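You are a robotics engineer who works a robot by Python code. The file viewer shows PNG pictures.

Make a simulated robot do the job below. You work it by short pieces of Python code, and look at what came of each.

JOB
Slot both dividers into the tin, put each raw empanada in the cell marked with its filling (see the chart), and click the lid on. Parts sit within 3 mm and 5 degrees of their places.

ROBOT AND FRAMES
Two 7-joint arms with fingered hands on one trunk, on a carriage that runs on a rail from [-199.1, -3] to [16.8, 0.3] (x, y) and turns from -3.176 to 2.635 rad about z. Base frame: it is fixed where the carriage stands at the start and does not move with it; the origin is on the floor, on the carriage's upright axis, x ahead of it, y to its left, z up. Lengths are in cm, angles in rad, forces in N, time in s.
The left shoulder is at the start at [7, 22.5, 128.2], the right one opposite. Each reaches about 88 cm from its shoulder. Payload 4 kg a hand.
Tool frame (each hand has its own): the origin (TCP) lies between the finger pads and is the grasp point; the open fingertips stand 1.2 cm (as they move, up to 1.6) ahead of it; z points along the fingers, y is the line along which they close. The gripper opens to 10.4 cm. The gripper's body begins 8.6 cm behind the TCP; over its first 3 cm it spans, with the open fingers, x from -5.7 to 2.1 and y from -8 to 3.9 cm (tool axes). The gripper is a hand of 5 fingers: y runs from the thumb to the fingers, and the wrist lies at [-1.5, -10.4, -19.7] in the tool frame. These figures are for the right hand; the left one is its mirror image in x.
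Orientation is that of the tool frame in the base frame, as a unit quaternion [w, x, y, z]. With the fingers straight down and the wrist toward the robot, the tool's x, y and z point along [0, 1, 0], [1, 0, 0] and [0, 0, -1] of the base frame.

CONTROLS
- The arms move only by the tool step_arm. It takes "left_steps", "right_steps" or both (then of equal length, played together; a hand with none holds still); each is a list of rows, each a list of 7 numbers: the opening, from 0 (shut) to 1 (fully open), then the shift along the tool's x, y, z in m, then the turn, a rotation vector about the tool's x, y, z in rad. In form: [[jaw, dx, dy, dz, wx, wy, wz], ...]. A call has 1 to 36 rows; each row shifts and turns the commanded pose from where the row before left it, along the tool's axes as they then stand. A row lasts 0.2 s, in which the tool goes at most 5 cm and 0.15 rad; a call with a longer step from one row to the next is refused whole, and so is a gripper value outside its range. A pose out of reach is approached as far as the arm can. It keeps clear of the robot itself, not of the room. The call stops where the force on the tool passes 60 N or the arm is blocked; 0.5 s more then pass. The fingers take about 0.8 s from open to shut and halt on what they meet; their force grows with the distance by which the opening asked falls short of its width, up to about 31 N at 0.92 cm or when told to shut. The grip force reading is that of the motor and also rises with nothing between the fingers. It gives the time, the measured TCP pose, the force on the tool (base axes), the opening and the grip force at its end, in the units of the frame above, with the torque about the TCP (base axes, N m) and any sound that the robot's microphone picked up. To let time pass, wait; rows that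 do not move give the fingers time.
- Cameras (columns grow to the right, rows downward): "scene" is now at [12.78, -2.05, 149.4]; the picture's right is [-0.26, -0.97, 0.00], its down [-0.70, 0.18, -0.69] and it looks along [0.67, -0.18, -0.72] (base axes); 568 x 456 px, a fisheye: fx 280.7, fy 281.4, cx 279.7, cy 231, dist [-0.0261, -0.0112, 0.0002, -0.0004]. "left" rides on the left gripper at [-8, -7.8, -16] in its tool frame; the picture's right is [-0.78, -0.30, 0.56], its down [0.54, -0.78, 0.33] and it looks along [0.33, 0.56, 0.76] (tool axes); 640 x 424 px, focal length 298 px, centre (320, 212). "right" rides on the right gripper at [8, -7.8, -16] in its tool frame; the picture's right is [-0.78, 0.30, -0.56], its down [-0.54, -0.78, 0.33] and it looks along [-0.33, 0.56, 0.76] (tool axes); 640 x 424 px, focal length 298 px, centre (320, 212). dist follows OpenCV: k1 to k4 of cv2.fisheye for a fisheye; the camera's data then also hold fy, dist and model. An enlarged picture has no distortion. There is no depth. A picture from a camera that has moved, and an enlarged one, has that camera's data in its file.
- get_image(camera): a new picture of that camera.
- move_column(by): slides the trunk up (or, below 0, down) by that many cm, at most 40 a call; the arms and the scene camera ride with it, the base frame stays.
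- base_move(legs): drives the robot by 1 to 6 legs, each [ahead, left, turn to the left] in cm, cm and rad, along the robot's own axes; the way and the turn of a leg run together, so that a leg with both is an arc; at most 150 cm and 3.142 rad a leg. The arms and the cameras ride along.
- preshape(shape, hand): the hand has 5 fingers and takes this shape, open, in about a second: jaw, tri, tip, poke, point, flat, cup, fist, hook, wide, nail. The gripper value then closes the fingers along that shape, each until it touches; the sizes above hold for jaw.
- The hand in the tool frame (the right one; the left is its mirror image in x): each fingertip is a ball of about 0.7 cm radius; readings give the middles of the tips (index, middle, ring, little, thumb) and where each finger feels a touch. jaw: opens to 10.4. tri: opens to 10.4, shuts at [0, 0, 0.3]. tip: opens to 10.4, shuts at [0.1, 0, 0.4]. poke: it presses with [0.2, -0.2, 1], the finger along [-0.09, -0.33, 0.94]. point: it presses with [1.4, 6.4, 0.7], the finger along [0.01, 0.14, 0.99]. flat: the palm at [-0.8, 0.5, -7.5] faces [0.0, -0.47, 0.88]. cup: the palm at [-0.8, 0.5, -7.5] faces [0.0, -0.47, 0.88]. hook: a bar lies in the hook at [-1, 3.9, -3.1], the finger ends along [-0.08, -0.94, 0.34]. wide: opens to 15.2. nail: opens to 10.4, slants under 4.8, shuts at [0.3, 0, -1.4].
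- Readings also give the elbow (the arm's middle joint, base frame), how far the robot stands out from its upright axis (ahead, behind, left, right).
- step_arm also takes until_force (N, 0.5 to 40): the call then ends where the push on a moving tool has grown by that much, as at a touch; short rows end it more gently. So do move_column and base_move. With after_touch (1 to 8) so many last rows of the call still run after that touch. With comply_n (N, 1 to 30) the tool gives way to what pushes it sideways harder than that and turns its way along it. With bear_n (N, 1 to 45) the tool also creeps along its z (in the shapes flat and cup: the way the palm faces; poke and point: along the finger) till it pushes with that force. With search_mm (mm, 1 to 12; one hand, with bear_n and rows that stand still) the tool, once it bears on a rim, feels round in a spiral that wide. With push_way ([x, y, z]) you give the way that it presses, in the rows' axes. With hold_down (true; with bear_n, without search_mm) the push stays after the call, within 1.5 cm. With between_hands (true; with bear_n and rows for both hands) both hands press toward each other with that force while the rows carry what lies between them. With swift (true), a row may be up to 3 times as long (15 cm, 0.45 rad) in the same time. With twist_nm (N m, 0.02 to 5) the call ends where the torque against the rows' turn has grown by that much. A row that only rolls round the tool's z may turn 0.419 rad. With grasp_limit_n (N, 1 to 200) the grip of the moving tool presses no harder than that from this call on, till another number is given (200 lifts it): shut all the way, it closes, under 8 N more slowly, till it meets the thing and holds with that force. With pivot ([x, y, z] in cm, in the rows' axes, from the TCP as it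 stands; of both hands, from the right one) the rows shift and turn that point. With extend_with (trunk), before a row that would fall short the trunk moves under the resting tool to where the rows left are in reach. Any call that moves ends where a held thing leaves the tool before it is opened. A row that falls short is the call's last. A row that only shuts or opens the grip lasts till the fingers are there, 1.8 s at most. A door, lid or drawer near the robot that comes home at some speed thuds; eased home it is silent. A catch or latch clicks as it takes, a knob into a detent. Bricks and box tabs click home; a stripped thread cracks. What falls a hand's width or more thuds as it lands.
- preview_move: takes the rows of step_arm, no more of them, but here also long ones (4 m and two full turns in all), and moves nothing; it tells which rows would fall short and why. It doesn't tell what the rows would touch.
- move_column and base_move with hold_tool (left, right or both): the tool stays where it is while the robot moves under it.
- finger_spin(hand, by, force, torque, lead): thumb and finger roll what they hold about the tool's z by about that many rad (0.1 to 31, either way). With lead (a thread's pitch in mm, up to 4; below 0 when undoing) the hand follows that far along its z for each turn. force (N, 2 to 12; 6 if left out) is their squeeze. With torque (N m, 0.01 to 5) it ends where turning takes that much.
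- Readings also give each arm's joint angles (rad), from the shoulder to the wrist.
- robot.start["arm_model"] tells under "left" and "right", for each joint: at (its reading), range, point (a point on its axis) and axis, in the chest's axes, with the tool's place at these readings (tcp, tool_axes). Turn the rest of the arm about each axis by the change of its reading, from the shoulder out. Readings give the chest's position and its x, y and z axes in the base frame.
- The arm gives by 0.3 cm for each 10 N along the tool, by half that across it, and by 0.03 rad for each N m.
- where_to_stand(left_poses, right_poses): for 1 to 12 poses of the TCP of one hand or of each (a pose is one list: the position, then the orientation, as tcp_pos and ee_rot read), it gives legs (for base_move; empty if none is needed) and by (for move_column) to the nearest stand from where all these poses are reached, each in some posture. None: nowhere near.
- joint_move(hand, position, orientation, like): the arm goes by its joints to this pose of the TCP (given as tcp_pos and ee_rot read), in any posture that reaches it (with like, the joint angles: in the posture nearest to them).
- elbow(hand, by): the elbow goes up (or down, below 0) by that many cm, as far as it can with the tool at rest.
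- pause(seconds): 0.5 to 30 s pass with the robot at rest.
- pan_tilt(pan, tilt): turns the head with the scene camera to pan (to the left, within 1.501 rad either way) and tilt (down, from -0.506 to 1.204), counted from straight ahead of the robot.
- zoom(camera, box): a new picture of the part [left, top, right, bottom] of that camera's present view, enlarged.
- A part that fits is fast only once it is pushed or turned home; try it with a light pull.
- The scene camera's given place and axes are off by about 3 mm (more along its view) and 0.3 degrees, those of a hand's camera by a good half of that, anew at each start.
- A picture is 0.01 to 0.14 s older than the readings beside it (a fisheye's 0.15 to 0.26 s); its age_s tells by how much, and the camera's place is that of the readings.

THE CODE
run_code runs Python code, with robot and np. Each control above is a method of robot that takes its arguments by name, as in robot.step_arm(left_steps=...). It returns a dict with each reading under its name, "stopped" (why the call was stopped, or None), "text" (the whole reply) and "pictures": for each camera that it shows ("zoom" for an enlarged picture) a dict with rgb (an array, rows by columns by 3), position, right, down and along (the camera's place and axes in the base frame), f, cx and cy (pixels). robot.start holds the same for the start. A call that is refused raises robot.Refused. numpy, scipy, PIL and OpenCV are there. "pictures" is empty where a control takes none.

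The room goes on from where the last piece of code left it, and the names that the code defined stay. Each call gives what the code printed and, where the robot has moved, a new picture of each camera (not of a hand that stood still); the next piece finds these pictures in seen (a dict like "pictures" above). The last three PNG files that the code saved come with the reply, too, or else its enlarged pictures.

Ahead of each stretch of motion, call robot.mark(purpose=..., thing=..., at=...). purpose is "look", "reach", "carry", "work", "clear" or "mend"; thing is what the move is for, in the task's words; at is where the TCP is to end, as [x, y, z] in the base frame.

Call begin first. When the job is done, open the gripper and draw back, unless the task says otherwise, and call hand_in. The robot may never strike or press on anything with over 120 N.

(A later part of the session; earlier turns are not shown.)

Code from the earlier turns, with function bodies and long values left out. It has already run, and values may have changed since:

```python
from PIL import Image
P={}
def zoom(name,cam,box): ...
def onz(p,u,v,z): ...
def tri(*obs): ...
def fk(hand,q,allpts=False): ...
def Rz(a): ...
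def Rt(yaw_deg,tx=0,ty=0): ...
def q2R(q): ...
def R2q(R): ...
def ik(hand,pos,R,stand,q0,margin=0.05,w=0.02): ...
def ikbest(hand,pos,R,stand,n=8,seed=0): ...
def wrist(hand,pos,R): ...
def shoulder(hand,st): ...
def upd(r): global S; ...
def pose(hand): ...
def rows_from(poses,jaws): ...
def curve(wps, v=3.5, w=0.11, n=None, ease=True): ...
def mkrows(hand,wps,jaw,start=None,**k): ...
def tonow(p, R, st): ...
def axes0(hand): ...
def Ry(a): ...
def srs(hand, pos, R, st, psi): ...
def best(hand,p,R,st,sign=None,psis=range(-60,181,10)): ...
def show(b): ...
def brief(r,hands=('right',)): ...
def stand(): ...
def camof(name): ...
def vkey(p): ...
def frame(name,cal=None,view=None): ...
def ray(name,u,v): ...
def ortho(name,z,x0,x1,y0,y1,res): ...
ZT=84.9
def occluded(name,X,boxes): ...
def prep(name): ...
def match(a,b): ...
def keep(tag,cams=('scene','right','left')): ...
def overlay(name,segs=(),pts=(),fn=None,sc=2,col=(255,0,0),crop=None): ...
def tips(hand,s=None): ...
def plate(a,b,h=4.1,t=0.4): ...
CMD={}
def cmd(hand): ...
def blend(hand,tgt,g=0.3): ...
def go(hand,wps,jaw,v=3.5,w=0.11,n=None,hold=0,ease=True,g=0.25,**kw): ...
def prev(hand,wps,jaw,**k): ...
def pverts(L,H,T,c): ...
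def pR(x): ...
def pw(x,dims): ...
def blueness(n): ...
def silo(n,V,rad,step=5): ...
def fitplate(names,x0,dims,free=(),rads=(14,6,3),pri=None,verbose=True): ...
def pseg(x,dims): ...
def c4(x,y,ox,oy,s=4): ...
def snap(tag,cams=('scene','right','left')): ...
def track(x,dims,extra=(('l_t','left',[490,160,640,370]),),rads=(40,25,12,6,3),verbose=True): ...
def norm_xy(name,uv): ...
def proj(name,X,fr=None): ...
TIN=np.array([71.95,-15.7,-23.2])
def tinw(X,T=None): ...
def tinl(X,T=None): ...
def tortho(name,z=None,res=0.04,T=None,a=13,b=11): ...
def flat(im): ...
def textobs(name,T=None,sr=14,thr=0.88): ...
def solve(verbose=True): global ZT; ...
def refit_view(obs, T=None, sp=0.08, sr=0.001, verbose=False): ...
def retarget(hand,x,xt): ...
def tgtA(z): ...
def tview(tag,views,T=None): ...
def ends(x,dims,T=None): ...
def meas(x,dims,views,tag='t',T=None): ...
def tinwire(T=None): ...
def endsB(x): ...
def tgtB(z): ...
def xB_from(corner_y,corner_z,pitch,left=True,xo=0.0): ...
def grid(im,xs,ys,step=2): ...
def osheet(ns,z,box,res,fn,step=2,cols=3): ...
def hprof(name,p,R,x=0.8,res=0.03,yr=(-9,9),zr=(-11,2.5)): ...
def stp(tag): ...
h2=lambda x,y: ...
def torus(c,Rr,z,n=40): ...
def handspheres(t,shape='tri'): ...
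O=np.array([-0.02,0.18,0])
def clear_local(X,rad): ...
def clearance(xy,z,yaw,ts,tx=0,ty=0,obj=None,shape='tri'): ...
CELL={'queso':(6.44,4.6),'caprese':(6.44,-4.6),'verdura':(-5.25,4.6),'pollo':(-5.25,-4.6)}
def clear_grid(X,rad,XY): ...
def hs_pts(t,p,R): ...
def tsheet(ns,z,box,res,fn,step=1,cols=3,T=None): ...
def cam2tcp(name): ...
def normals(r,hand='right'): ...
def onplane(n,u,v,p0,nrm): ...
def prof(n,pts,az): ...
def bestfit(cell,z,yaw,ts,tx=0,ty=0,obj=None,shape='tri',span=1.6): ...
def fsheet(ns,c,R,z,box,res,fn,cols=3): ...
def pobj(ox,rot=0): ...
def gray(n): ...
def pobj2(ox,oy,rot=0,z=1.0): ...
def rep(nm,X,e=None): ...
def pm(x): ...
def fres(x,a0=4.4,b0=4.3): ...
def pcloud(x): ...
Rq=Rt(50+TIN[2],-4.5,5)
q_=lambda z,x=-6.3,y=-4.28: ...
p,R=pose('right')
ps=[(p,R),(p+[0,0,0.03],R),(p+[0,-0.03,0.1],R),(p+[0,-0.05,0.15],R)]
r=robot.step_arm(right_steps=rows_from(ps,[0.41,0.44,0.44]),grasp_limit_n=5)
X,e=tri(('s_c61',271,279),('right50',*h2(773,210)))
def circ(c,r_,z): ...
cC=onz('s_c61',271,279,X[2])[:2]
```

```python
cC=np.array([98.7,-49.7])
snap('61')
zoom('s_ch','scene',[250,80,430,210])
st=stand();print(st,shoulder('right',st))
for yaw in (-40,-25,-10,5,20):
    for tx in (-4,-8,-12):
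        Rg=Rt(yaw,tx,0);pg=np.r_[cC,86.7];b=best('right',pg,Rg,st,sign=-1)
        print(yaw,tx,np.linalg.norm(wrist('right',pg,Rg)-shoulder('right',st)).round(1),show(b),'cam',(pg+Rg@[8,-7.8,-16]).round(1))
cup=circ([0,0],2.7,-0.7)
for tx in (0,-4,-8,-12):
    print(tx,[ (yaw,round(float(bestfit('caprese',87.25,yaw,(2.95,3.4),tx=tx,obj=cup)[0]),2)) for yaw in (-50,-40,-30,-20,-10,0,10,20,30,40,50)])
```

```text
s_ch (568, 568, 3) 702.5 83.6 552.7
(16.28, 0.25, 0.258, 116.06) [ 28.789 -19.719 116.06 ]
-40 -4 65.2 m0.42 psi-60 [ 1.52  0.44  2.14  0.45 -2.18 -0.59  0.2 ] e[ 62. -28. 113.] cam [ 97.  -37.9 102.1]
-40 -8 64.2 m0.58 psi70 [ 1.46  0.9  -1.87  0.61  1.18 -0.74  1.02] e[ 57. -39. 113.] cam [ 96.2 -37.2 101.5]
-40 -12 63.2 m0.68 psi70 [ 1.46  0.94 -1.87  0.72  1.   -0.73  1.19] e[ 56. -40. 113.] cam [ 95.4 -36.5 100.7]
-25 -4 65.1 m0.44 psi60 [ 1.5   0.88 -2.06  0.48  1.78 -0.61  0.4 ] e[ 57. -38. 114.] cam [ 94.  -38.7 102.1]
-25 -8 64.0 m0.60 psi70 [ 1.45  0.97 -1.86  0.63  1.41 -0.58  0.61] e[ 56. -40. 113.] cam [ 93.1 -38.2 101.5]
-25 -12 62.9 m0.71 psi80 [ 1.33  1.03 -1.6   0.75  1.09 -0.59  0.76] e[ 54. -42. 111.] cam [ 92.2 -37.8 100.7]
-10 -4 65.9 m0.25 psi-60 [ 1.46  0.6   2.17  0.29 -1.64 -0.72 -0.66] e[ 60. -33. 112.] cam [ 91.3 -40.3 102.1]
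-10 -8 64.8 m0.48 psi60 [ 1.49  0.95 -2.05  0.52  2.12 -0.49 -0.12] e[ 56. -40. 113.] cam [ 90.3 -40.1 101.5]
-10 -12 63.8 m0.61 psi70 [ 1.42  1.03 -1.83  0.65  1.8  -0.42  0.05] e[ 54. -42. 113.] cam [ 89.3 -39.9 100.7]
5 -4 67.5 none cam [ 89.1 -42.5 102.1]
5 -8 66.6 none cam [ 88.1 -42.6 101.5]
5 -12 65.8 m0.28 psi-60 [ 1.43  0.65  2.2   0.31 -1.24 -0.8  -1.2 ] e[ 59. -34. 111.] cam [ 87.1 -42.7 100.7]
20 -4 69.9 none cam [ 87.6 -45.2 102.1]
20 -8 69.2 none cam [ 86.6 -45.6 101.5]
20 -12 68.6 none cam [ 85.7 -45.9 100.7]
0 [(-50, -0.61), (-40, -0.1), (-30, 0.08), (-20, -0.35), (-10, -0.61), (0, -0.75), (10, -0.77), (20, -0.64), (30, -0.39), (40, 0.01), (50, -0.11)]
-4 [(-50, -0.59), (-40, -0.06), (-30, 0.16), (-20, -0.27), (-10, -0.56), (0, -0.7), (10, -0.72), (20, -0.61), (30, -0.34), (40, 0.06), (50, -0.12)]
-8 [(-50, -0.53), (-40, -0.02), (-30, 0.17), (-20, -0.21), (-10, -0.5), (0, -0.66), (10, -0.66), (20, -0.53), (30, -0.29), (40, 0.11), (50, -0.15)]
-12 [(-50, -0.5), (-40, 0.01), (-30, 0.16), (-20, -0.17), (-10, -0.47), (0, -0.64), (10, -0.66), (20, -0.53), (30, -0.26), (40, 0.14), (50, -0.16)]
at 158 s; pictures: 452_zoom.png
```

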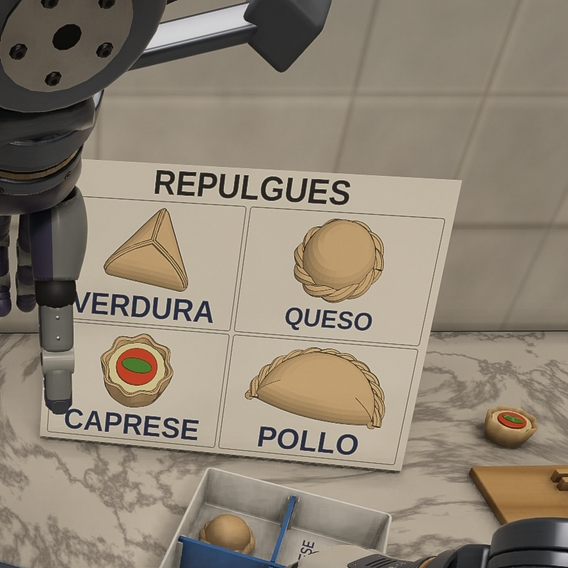

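```python
print('bottom right',onz('s_ch',401,470,ZT),'bottom left',onz('s_ch',41,437,ZT))
print(tri(('s_ch',401,470),('right50',*h2(655,68))))
# top right corner: along the chart's right edge seen in right50
o1,d1=ray('right50',*h2(655,68));o2,d2=ray('right50',*h2(828,0));n=np.cross(d1,d2)
TR=onplane('s_ch',461.5,180,o1,n/np.linalg.norm(n));BR=onplane('s_ch',401,470,o1,n/np.linalg.norm(n));print(TR,BR)
print(tri(('s_ch',249,207),('right61',545,25))) if False else None
Image.fromarray(P['right61']['rgb']).resize((1280,848)).save('a.png')
```

```text
bottom right [ 92.322 -35.38   85.125] bottom left [98.271  6.402 85.125]
(array([ 91.507, -34.892,  85.596]), array([0.166, 0.166]))
[106.445 -37.19  111.596] [ 91.524 -34.913  85.782]
at 158 s; pictures: a.png
```

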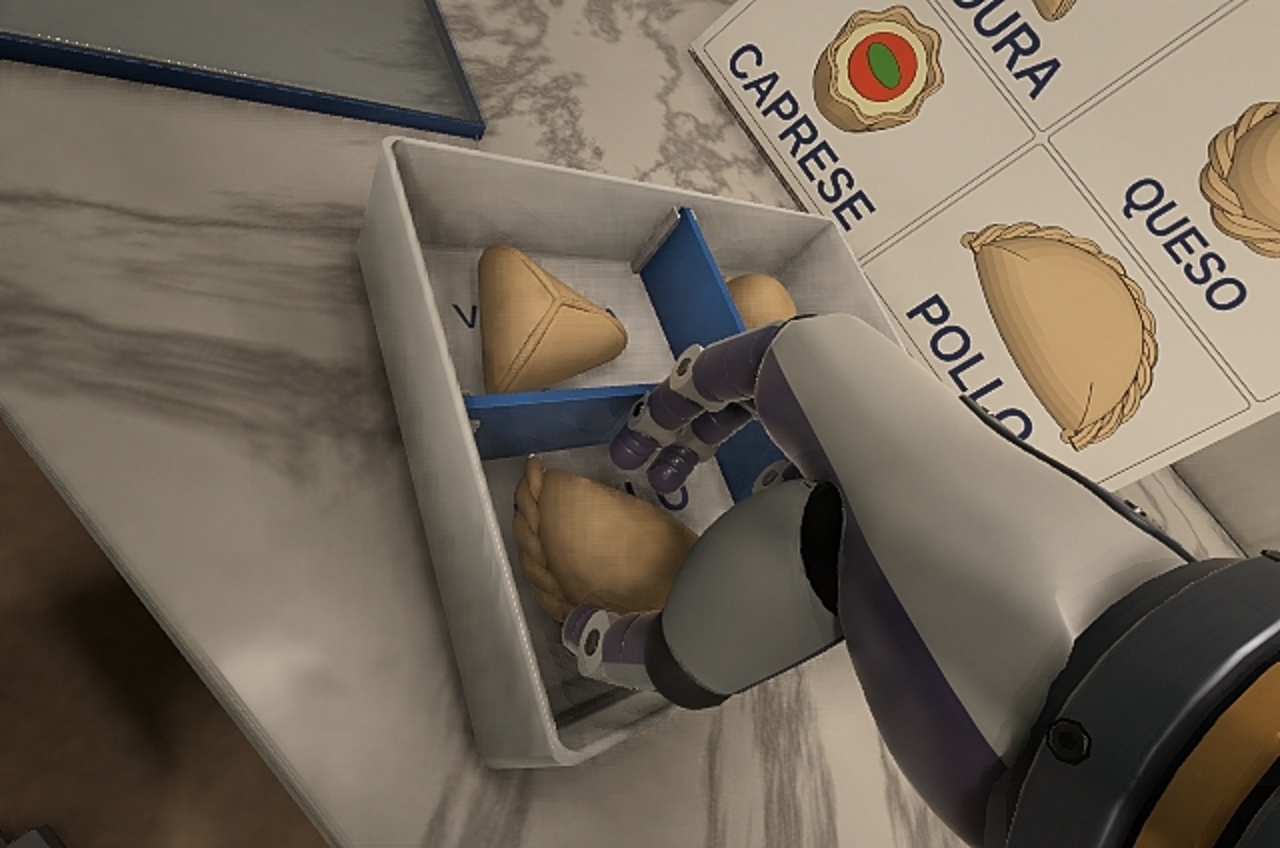

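```python
Rg=Rt(-18,-8,0);pg=np.r_[cC,86.85]
p,R=pose('right')
pre=pg-Rg[:,2]*3.3
w1=[(p+[0,-0.02,2.0],R),(p+[0.05,-0.05,5.0],R),(p+[3.5,-4.0,7.2],Rt(20,-5,4)),((82,-38,95),Rt(-3,-7,1)),((95.5,-48.3,93.0),Rt(-16,-8,0)),(pre,Rg)]
ps=curve([(p,R)]+[(np.array(a,float),b) for a,b in w1],v=3.2,w=0.1)
jaws=[0.44+0.28*np.clip(np.linalg.norm(a[:2]-p[:2])/25,0,1) for a,b in ps[1:]]
rows=rows_from(ps,jaws);print(len(rows));print(np.array([a for a,b in ps]).round(1).tolist())
rows2=rows+rows_from([(pre,Rg),(pg,Rg)],[0.72])
print(robot.preview_move(right_steps=rows2)['text'])
```

```text
20
[[64.5, -17.0, 87.8], [64.5, -17.0, 88.9], [64.5, -17.0, 91.1], [65.0, -17.6, 93.8], [66.9, -19.7, 94.8], [68.8, -22.0, 95.0], [70.7, -24.3, 95.0], [72.5, -26.7, 95.0], [74.3, -29.1, 95.0], [76.1, -31.4, 95.0], [78.0, -33.8, 95.0], [80.0, -36.0, 95.0], [82.1, -38.1, 95.0], [84.3, -40.1, 94.9], [86.6, -42.1, 94.7], [88.9, -43.9, 94.5], [91.3, -45.7, 94.1], [93.8, -47.3, 93.5], [96.2, -48.7, 92.6], [97.6, -49.3, 90.9], [98.3, -49.6, 90.1]]
every row is in reach
right fingertips at the last pose, as now bent (base frame): [[101.9, -49.8, 87.1], [101.4, -51.4, 87.1], [96.6, -51.7, 92.6], [96.0, -52.6, 93.2], [95.8, -48.8, 86.3]]
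at 158 s; pictures: scene
```

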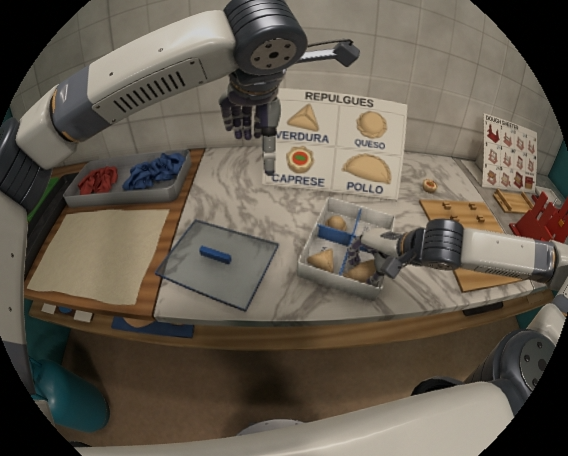

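```python
p,R=pose('right')
psA=[(p+[0,-0.02*k,z],R) for k,z in enumerate((0,0.6,1.7,3.2,4.9))]
robot.mark(purpose='clear',thing='pollo empanada',at=psA[-1][0].round(1).tolist())
psB=curve([psA[-1],(p+[0.7,-0.9,6.4],Rt(25.5,-4.7,4.8))]+[(np.array(a,float),b) for a,b in w1[2:]],v=3.2,w=0.1)
ps=psA+psB[2:]
jaws=[0.44+0.28*np.clip(np.linalg.norm(a[:2]-p[:2])/25,0,1) for a,b in ps[1:]]
rows=rows_from(ps,jaws);print(np.array([a for a,b in ps[:8]]).round(1).tolist())
r=robot.step_arm(right_steps=rows[:4]);print(r['stopped'],r['right_force'])
robot.mark(purpose='reach',thing='caprese empanada',at=pg.round(1).tolist())
if not r['stopped']:
    r=robot.step_arm(right_steps=rows[4:]+[[0.72,0,0,0,0,0,0]]);brief(r);CMD['right']=blend('right',(pre,Rg),0.25)
    zoom('s_t62','scene',[295,195,400,305]);zoom('r_c62','right',[200,170,420,400]);zoom('s_c62','scene',[400,155,460,215]);
```

```text
[[64.5, -17.0, 87.8], [64.5, -17.0, 88.4], [64.5, -17.0, 89.6], [64.5, -17.0, 91.0], [64.5, -17.1, 92.8], [66.1, -18.9, 94.7], [68.2, -21.2, 95.0], [70.1, -23.6, 95.0]]
None [0.4, -0.2, 0.4]
t 162.9 stopped: None | base [16.2, 0.04, 0.258] chest z 116.06
  right [ 98.26 -49.59  90.14] ypr [-17.93  -7.73  -0.09] F [0.5, 0.1, -0.3] T [0.02, 0.03, 0.01] w 7.54 grip 0.0 q [1.398, 1.051, -1.541, 0.716, 1.342, -0.677, 0.374]
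   ["right joints allow a turn about the tool's z of: [0.873, -0.175]"]
s_t62 (568, 568, 3) 1325.8 -65.8 182.9
r_c62 (424, 640, 3) 548.7 338.4 77.4
s_c62 (568, 568, 3) 1726.8 -795.1 622.9
at 163 s; pictures: scene, right, 457_zoom.png, 458_zoom.png, 459_zoom.png
```

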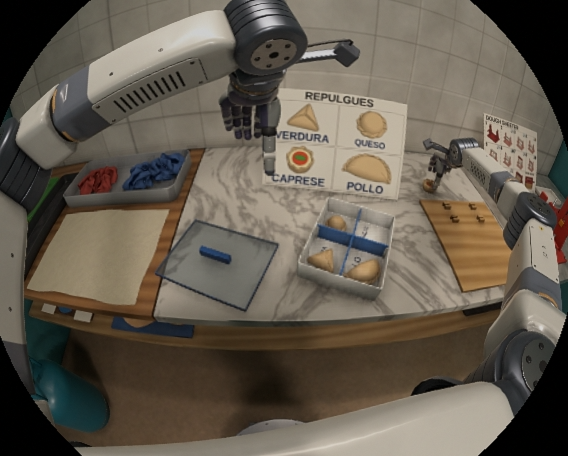

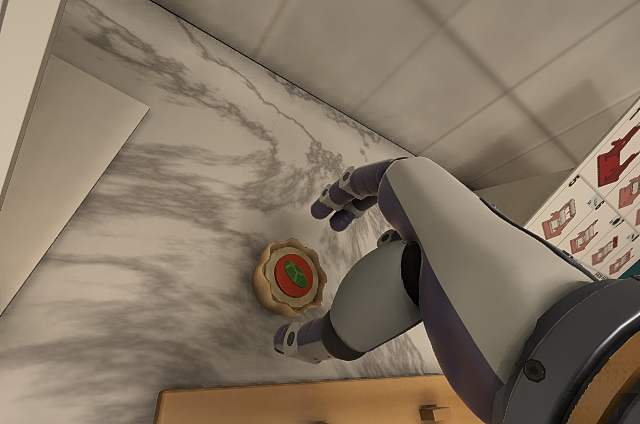

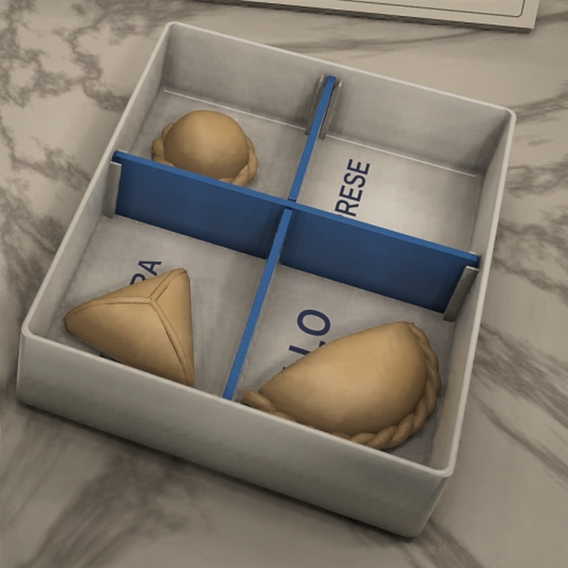

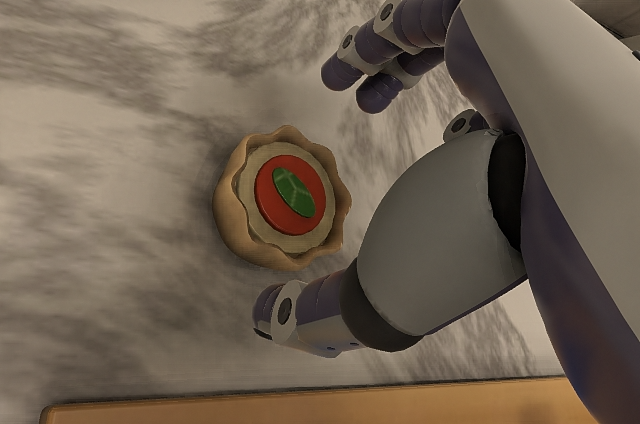

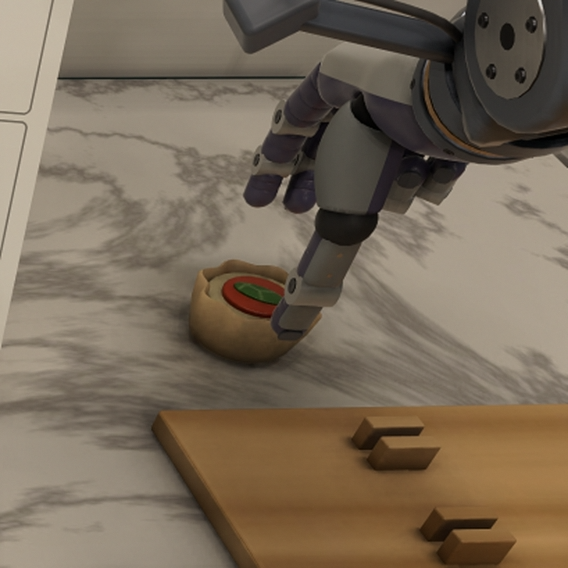

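```python
X,e=tri(('s_c62',259,292.5),('r_c62',295,191));print(X,e)
X2,e=tri(('s_c61',271,278),('r_c62',295,191));print(X2,e)
p,R=pose('right');print('tool',(X-p)@R,cam2tcp('r_c62')[0],p)
cC=X[:2]
overlay('r_c62',[circ(cC,2.65,87.5),circ(cC,2.4,ZT+1.0),circ(cC,2.1,ZT)],fn='a.png',sc=4,crop=[180,100,400,320])
```

```text
[ 98.898 -49.855  87.768] [0.057 0.057]
[ 98.954 -49.949  87.633] [0.05 0.05]
tool [-0.052  0.363  2.443] [ 98.391 -49.539  90.305] [ 98.26 -49.59  90.14]
at 163 s; pictures: a.png
```

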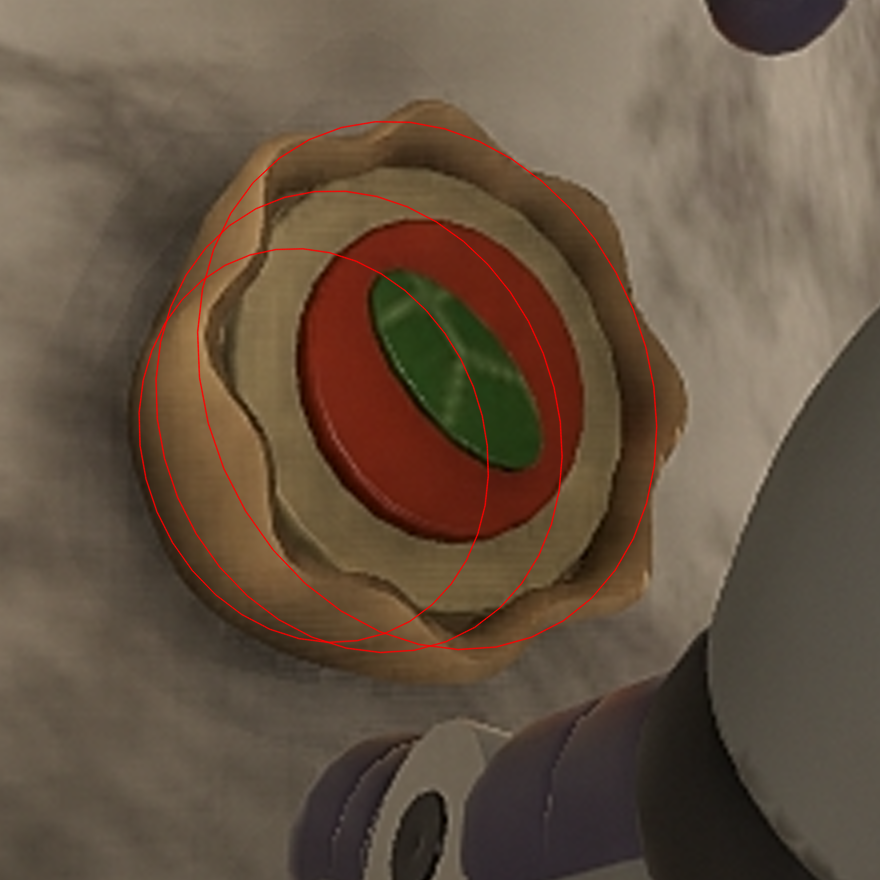

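```python
pg=np.array([98.75,-49.85,86.8])
robot.mark(purpose='reach',thing='caprese empanada',at=pg.round(1).tolist())
r=go('right',[(pg,Rg)],0.72,v=0.6,until_force=3,grasp_limit_n=5);normals(r)
p,R=pose('right');print((np.array(r['right_fingertips'])@R.T+p).round(2))
zoom('r_c63','right',[200,170,420,400]);
overlay('r_c63',[circ((98.8,-49.9),2.75,87.5),circ((98.8,-49.9),2.2,ZT)],fn='a.png',sc=2)
```

```text
t 164.9 stopped: None | base [16.2, 0.04, 0.258] chest z 116.06
  right [ 98.71 -49.94  86.88] ypr [-17.93  -7.73  -0.09] F [0.3, -0.1, -0.1] T [0.01, -0.02, -0.01] w 7.54 grip 0.0 q [1.323, 0.991, -1.508, 0.6, 1.398, -0.613, 0.302]
   ["right joints allow a turn about the tool's z of: [0.873, 0.0]"]
   no touch
[[103.22 -50.49  87.05]
 [102.62 -52.1   87.05]
 [ 96.57 -51.9   92.21]
 [ 96.04 -52.91  92.89]
 [ 94.53 -48.61  85.93]]
r_c63 (424, 640, 3) 548.7 338.4 77.4
at 165 s; pictures: scene, right, a.png
```

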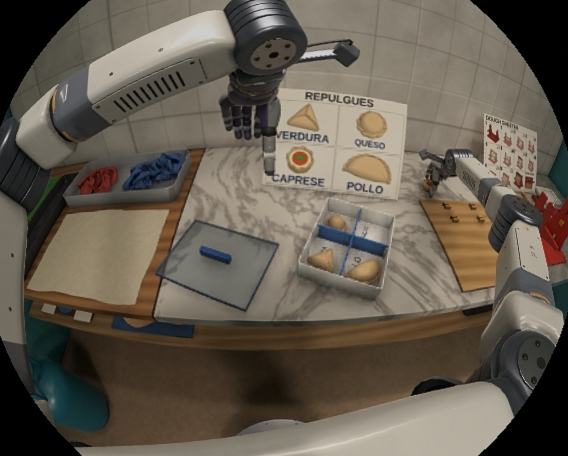

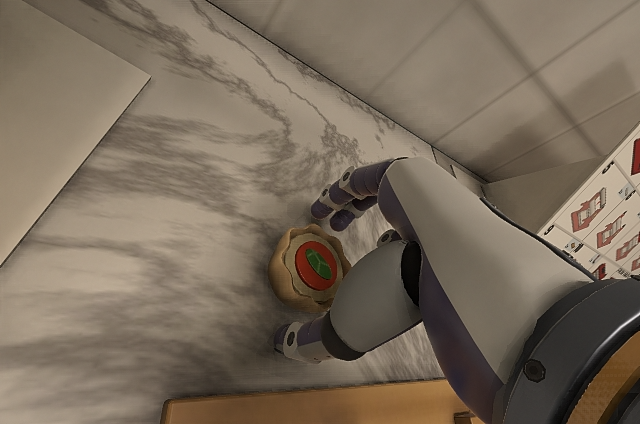

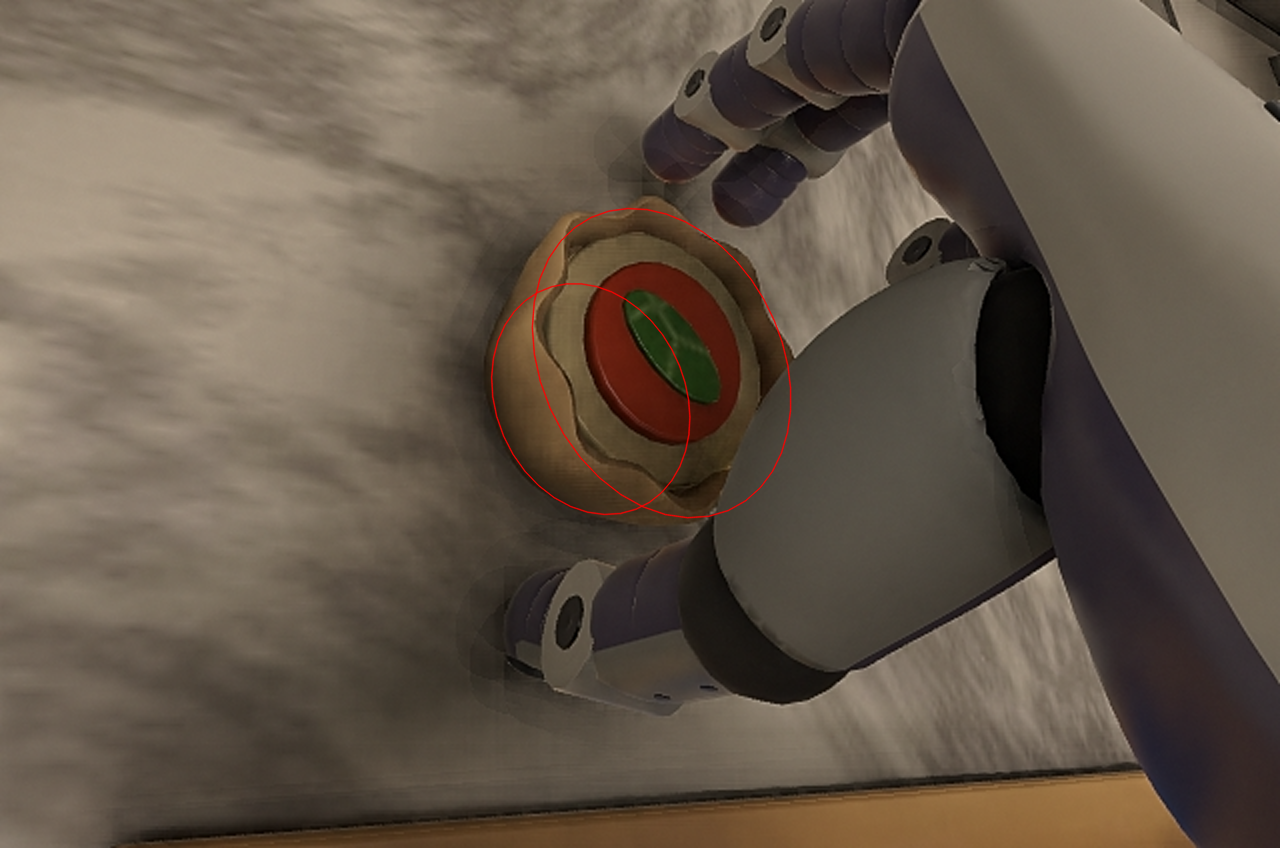

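```python
r=robot.step_arm(right_steps=[[0.0,0,0,0,0,0,0]],grasp_limit_n=5);brief(r);normals(r)
zoom('r_c64','right',[200,170,420,400]);
```

```text
t 166.9 stopped: None | base [16.2, 0.04, 0.258] chest z 116.06
  right [ 98.69 -49.95  86.86] ypr [-17.93  -7.73  -0.09] F [0.4, -1.2, 0.0] T [0.01, -0.02, 0.0] w 4.54 grip 5.4 q [1.321, 0.991, -1.51, 0.602, 1.398, -0.613, 0.302]
   ["right joints allow a turn about the tool's z of: [0.873, 0.0]", 'left_mean force: [-0.02, 0.07, -0.04]', 'right_mean force: [0.07, 0.1, 0.2]', 'right_touch: [[0.81, 2.27, 0.25], [-0.79, 2.19, 0.23], -, -, [0.2, -2.9, 0.24]]']
    i tip [0.9, 2.77, 0.42] touch [0.81, 2.27, 0.25] down-angle -19
    m tip [-0.92, 2.8, 0.41] touch [-0.79, 2.19, 0.23] down-angle -16
    t tip [-0.09, -3.53, 0.28] touch [0.2, -2.9, 0.24] down-angle -3
r_c64 (424, 640, 3) 548.7 338.4 77.4
at 167 s; pictures: scene, right, 465_zoom.png
```

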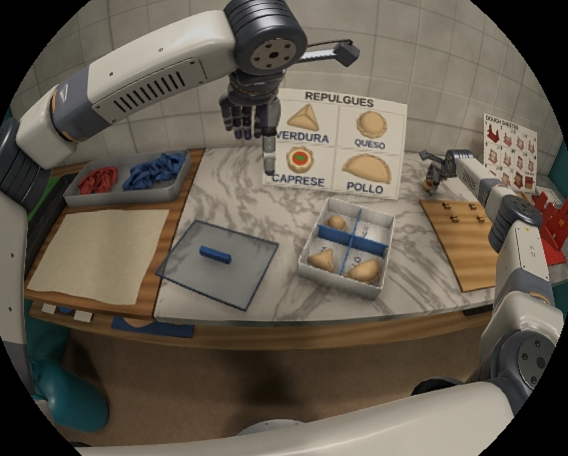

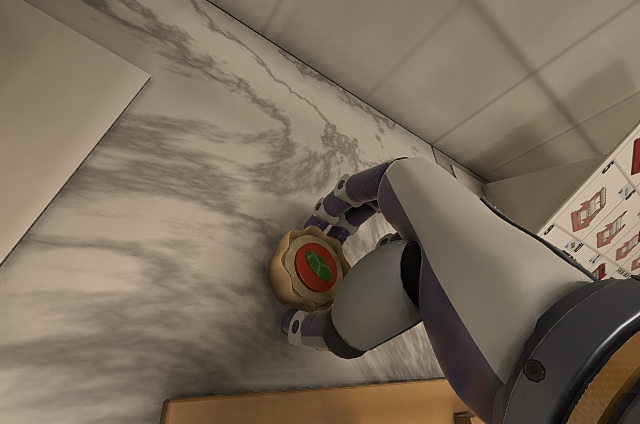

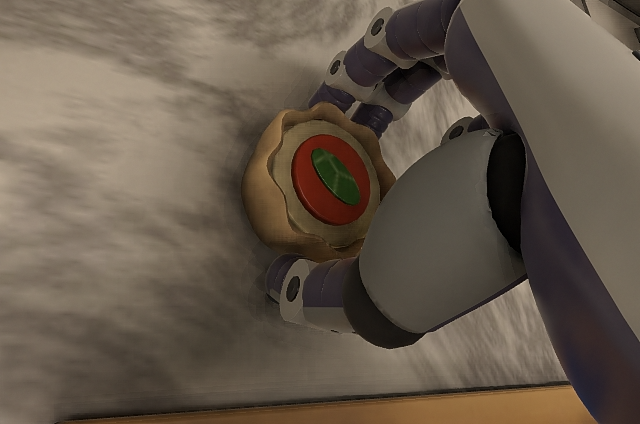

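```python
def hs2(tf,tt_):
    a=handspheres(tf);b=handspheres(tt_-0.1);a[21:42]=b[21:42];return a
def fit2(cell,z,yaw,sets,tx=0,ty=0,span=2.0):
    R=Rt(yaw,tx,ty);s=np.concatenate([a+np.r_[d,0] for a,d in sets]);X=s[:,:3]@R.T+[0,0,z];c=np.array(CELL[cell])
    for sp,n in ((span,17),(span/7,9)):
        g=np.linspace(-sp,sp,n);XY=c+np.array([(a,b_) for a in g for b_ in g]);v=clear_grid(X,s[:,3],XY);c=XY[v.argmax()]
    return v.max(),c
sets=[(hs2(2.8,3.53),np.zeros(3)),(hs2(3.35,3.4),np.array([0,-0.33,0])),(hs2(3.6,3.65),np.array([0,-0.33,-0.7]))]
for tx in (-8,-4):
  for yaw in (-42,-39,-36,-33,-30,-27,34,37,40,43,46):
    v,c=fit2('caprese',87.5,yaw,sets,tx=tx);print(tx,yaw,round(v,2),c.round(2))
```

```text
-8 -42 -0.1 [ 6.05 -4.67]
-8 -39 0.06 [ 6.44 -4.6 ]
-8 -36 0.26 [ 6.8 -4.6]
-8 -33 0.24 [ 6.94 -4.74]
-8 -30 0.15 [ 6.94 -4.99]
-8 -27 0.08 [ 7.01 -5.28]
-8 34 -0.11 [ 6.62 -4.96]
-8 37 -0.0 [ 6.62 -4.71]
-8 40 0.13 [ 6.55 -4.39]
-8 43 0.19 [ 6.55 -4.28]
-8 46 0.02 [ 6.23 -4.21]
-4 -42 -0.14 [ 5.87 -4.49]
-4 -39 0.05 [ 6.26 -4.42]
-4 -36 0.23 [ 6.55 -4.42]
-4 -33 0.24 [ 6.69 -4.6 ]
-4 -30 0.15 [ 6.76 -4.85]
-4 -27 0.02 [ 6.76 -5.17]
-4 34 -0.15 [ 6.37 -5.03]
-4 37 -0.03 [ 6.37 -4.78]
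-4 40 0.08 [ 6.37 -4.6 ]
-4 43 0.19 [ 6.37 -4.42]
-4 46 0.07 [ 6.19 -4.42]
at 167 s; pictures: none, as the robot has not moved
```

```python
Rk=Rt(-35+TIN[2],-8,0);k_=lambda z,x=6.83,y=-4.63: tinw(np.array([x,y,z])+O)[0]
p,R=pose('right');CMD['right']=None
wps=[(p+[-0.2,0.05,1.8],R),((93,-47,91.8),Rt(-26,-8,0)),((82,-33,93.6),Rt(-46,-8,0)),(k_(93.0),Rk)]
prev('right',wps+[(k_(87.3),Rk)],0.0,v=2.8,w=0.08)
robot.mark(purpose='carry',thing='caprese empanada to the CAPRESE cell',at=k_(87.5).round(1).tolist())
r=go('right',wps,0.0,v=2.8,w=0.08,hold=2,grasp_limit_n=5);normals(r)
print(tinl(pose('right')[0])-O)
ns=tview('65',[('s_t','scene',[295,195,400,305]),('r_t','right',[150,100,420,400]),('l_t','left',[490,130,640,370])])
print(tinl(cam2tcp('r_t65')[0])-O)
```

```text
19 every row is in reach
t 170.7 stopped: None | base [16.2, 0.04, 0.258] chest z 116.07
  right [ 76.44 -22.53  92.81] ypr [-57.86  -8.49   0.06] F [0.2, -0.4, -0.3] T [-0.01, -0.01, 0.01] w 4.5 grip 5.0 q [1.475, 1.002, -1.611, 1.95, 0.824, -1.946, 2.129]
   ["right joints allow a turn about the tool's z of: [0.873, -4.887]", 'left_mean force: [-0.24, -0.57, -0.36]', 'right_mean force: [-0.02, -0.36, -0.39]', 'right_touch: [[0.79, 2.26, 0.29], [-0.84, 2.14, 0.28], -, -, [0.18, -2.88, 0.29]]']
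    i tip [0.9, 2.77, 0.42] touch [0.79, 2.26, 0.29] down-angle -14
    m tip [-1.04, 2.6, 0.47] touch [-0.84, 2.14, 0.28] down-angle -21
    t tip [-0.09, -3.53, 0.28] touch [0.18, -2.88, 0.29] down-angle 1
[[ 6.838 -4.689 92.81 ]]
s_t65 {'s_t65': 3} [-0.002 -0.017  0.008] [0.005 0.005 0.011] 0.14
r_t65 {'r_t65': 0} [0. 0. 0.] [0. 0. 0.] 0.0
l_t65 {'l_t65': 0} [0. 0. 0.] [0. 0. 0.] 0.0
[[ 6.918 -4.497 92.867]]
at 171 s; pictures: scene, right, 469_zoom.png, 470_zoom.png, 471_zoom.png
```

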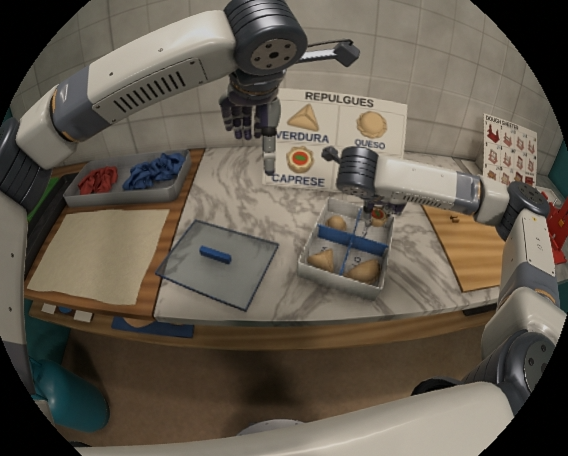

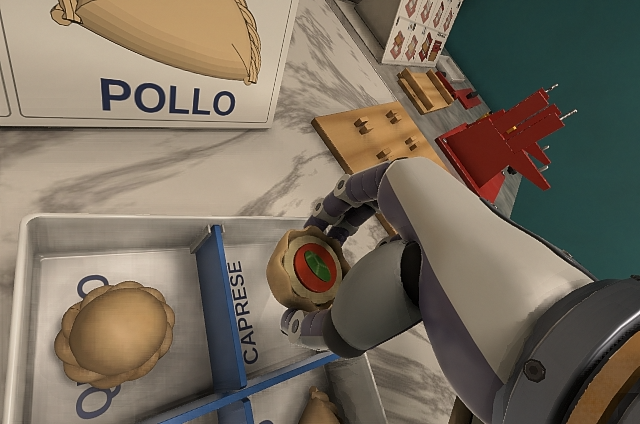

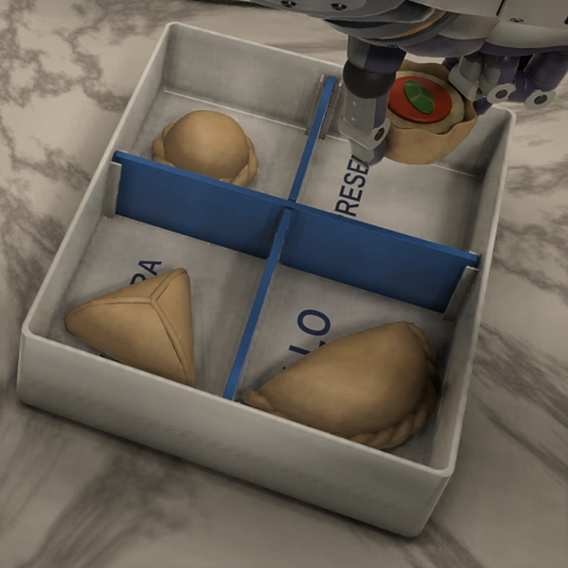

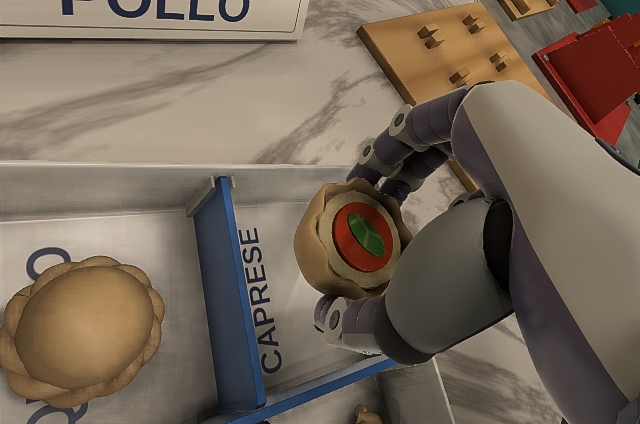

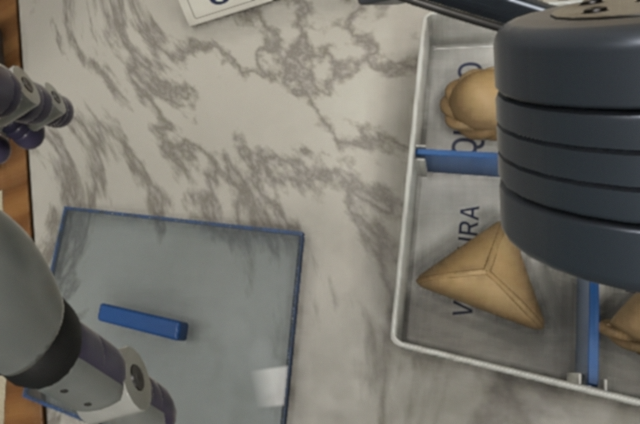

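```python
prev('right',[(k_(87.3),Rk)],0.0,v=0.55,ease=False)
r=go('right',[(k_(90.0,y=-4.65),Rk),(k_(87.3,y=-4.65),Rk)],0.0,v=0.5,ease=False,until_force=2.5,grasp_limit_n=5);normals(r)
print(tinl(pose('right')[0])-O)
zoom('s_t66','scene',[330,195,405,270]);zoom('r_t66','right',[180,140,420,400]);
```

```text
11 every row is in reach
t 173.9 stopped: stopped in row 12 (right hand): the force on the tool changed by as much as was asked; the commanded pose now lies on the row's line, as far along as the tool got | base [16.2, 0.04, 0.258] chest z 116.38
  right [ 76.53 -22.38  87.42] ypr [-57.89  -8.34  -0.02] F [0.8, 0.8, 0.0] T [0.02, 0.01, -0.01] w 4.5 grip 4.5 q [1.379, 0.977, -1.663, 1.906, 0.754, -1.859, 2.196]
   ["right joints allow a turn about the tool's z of: [0.873, -4.887]", "stopped in row 12 (right hand): the force on the tool changed by as much as was asked; the commanded pose now lies on the row's line, as far along as the tool got", 'right_touch: [[0.75, 2.2, 0.17], [-0.78, 2.11, 0.18], -, -, [0.13, -2.84, 0.2]]']
    i tip [0.9, 2.77, 0.42] touch [0.75, 2.2, 0.17] down-angle -23
    m tip [-1.04, 2.6, 0.47] touch [-0.78, 2.11, 0.18] down-angle -28
    t tip [-0.09, -3.53, 0.28] touch [0.13, -2.84, 0.2] down-angle -6
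[[ 6.861 -4.516 87.42 ]]
s_t66 (568, 568, 3) 1866.7 -338.3 273.0
r_t66 (424, 640, 3) 485.4 352.6 117.4
at 174 s; pictures: scene, right, 475_zoom.png, 476_zoom.png
```

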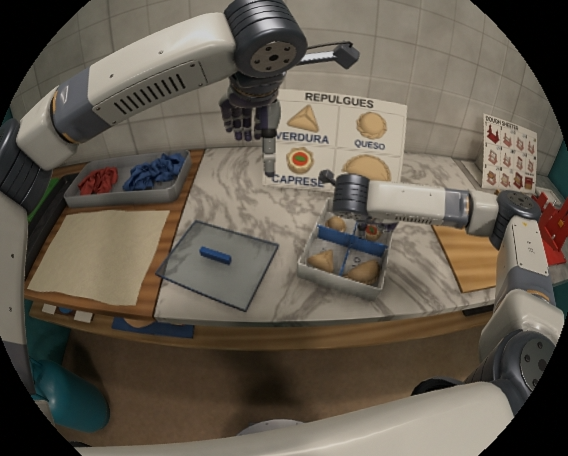

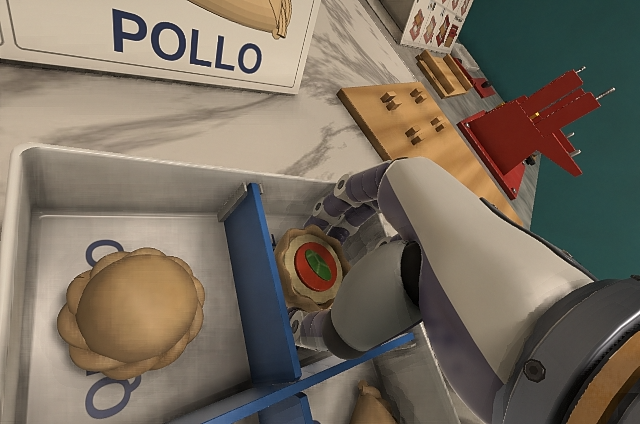

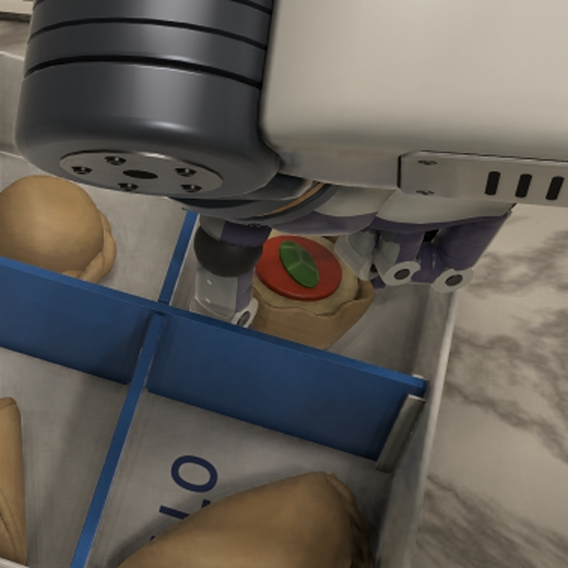

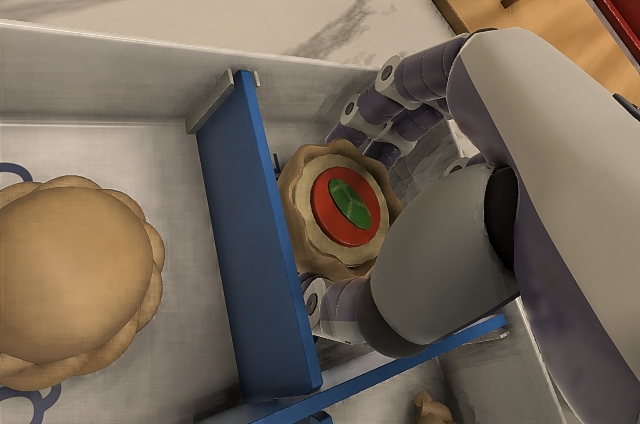

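```python
robot.mark(purpose='clear',thing='caprese empanada',at=k_(93.5).round(1).tolist())
CMD['right']=None
p,R=pose('right');dy=R[:,1]*[1,1,0]
ps=[(p,R),(p-0.12*dy+[0,0,0.05],R),(p-0.25*dy+[0,0,0.15],R),(p-0.27*dy+[0,0,0.35],R),(p-0.27*dy+[0,0,0.5],R)]
r=robot.step_arm(right_steps=rows_from(ps,[0.50,0.55,0.555,0.555]),grasp_limit_n=5);brief(r);normals(r);print(r['right_fingertips'])
print(tinl(pose('right')[0])-O)
zoom('r_t67','right',[180,140,420,400]);
snap('67')
zoom('s_lid67','scene',[150,205,290,320]);zoom('l_lid67','left',[270,230,470,424]);
```

```text
t 175.2 stopped: None | base [16.2, 0.04, 0.258] chest z 116.38
  right [ 76.38 -22.16  87.86] ypr [-57.9   -8.38   0.09] F [-0.4, -0.3, 0.2] T [-0.02, -0.01, 0.0] w 5.73 grip 0.1 q [1.384, 0.976, -1.656, 1.916, 0.759, -1.874, 2.197]
   ["right joints allow a turn about the tool's z of: [0.873, -4.887]"]
   no touch
[[0.89, 3.57, 0.35], [-0.87, 3.59, 0.33], [-2.49, -0.63, -5.82], [-3.66, -0.83, -6.24], [-0.02, -3.77, 0.31]]
[[ 6.637 -4.372 87.86 ]]
r_t67 (424, 640, 3) 485.4 352.6 117.4
s_lid67 (568, 568, 3) 1011.1 529.2 153.4
l_lid67 (424, 640, 3) 650.5 210.7 -39.3
at 175 s; pictures: scene, right, 479_zoom.png, 483_zoom.png, 484_zoom.png
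```

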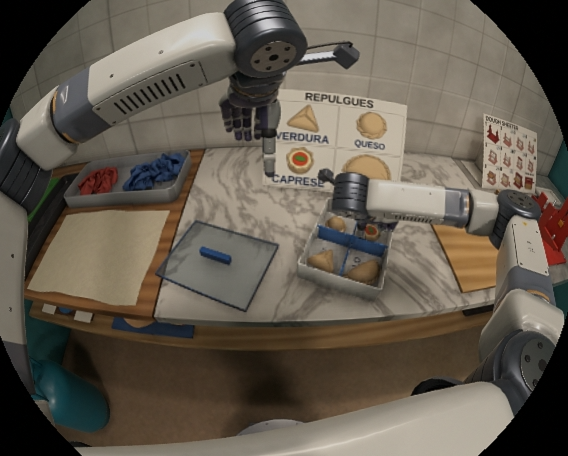

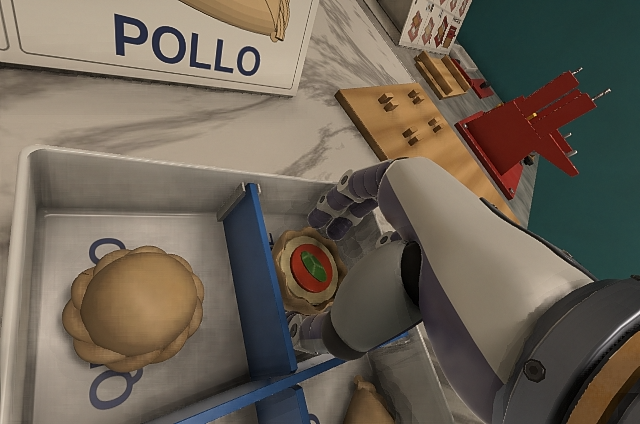

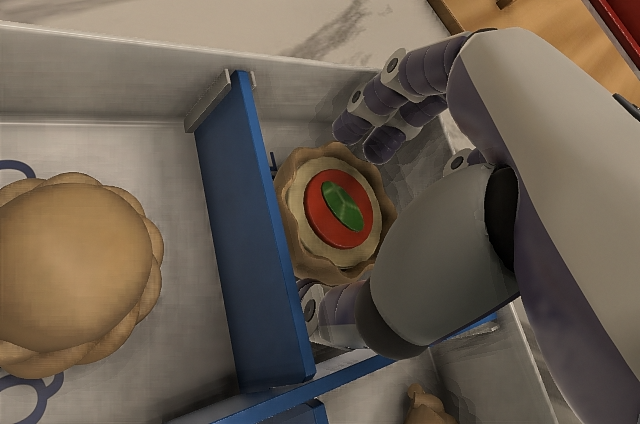

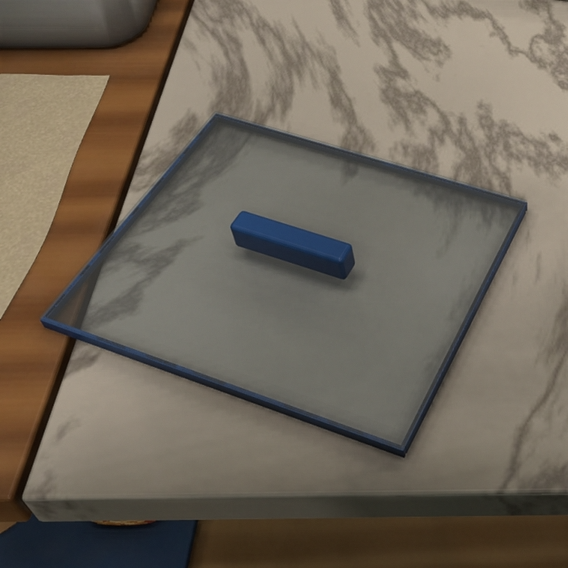

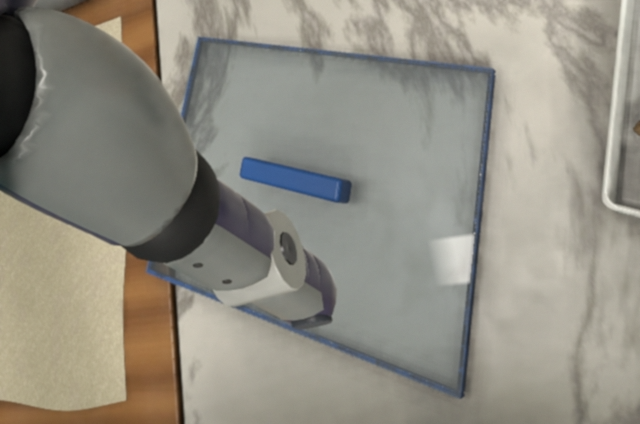

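```python
cs={'a':(194,222),'b':(278,246),'c':(246,308),'d':(159,273),'h':(215,255)}
ims=[]
for k,(u,v) in cs.items():
    w=23
    P['s_L'+k]=robot.zoom(camera='scene',box=[u-w,v-w,u+w,v+w])['pictures']['zoom'];ims.append(P['s_L'+k]['rgb'])
Image.fromarray(np.concatenate([np.concatenate(ims[:3],1),np.concatenate(ims[3:]+[0*ims[0]],1)],0)).save('a.png')
cl={'a':(316,248),'b':(449,262),'c':(435,388),'h':(358,312)}
ims=[]
for k,(u,v) in cl.items():
    P['l_L'+k]=robot.zoom(camera='left',box=[u-53,v-35,u+53,v+35])['pictures']['zoom'];ims.append(P['l_L'+k]['rgb'])
Image.fromarray(np.concatenate([np.concatenate(ims[:2],1),np.concatenate(ims[2:],1)],0)).save('b.png')
overlay('right61',[],fn='c.png',sc=6,crop=[0,0,270,100])
```

```text
at 175 s; pictures: a.png, b.png, c.png
```

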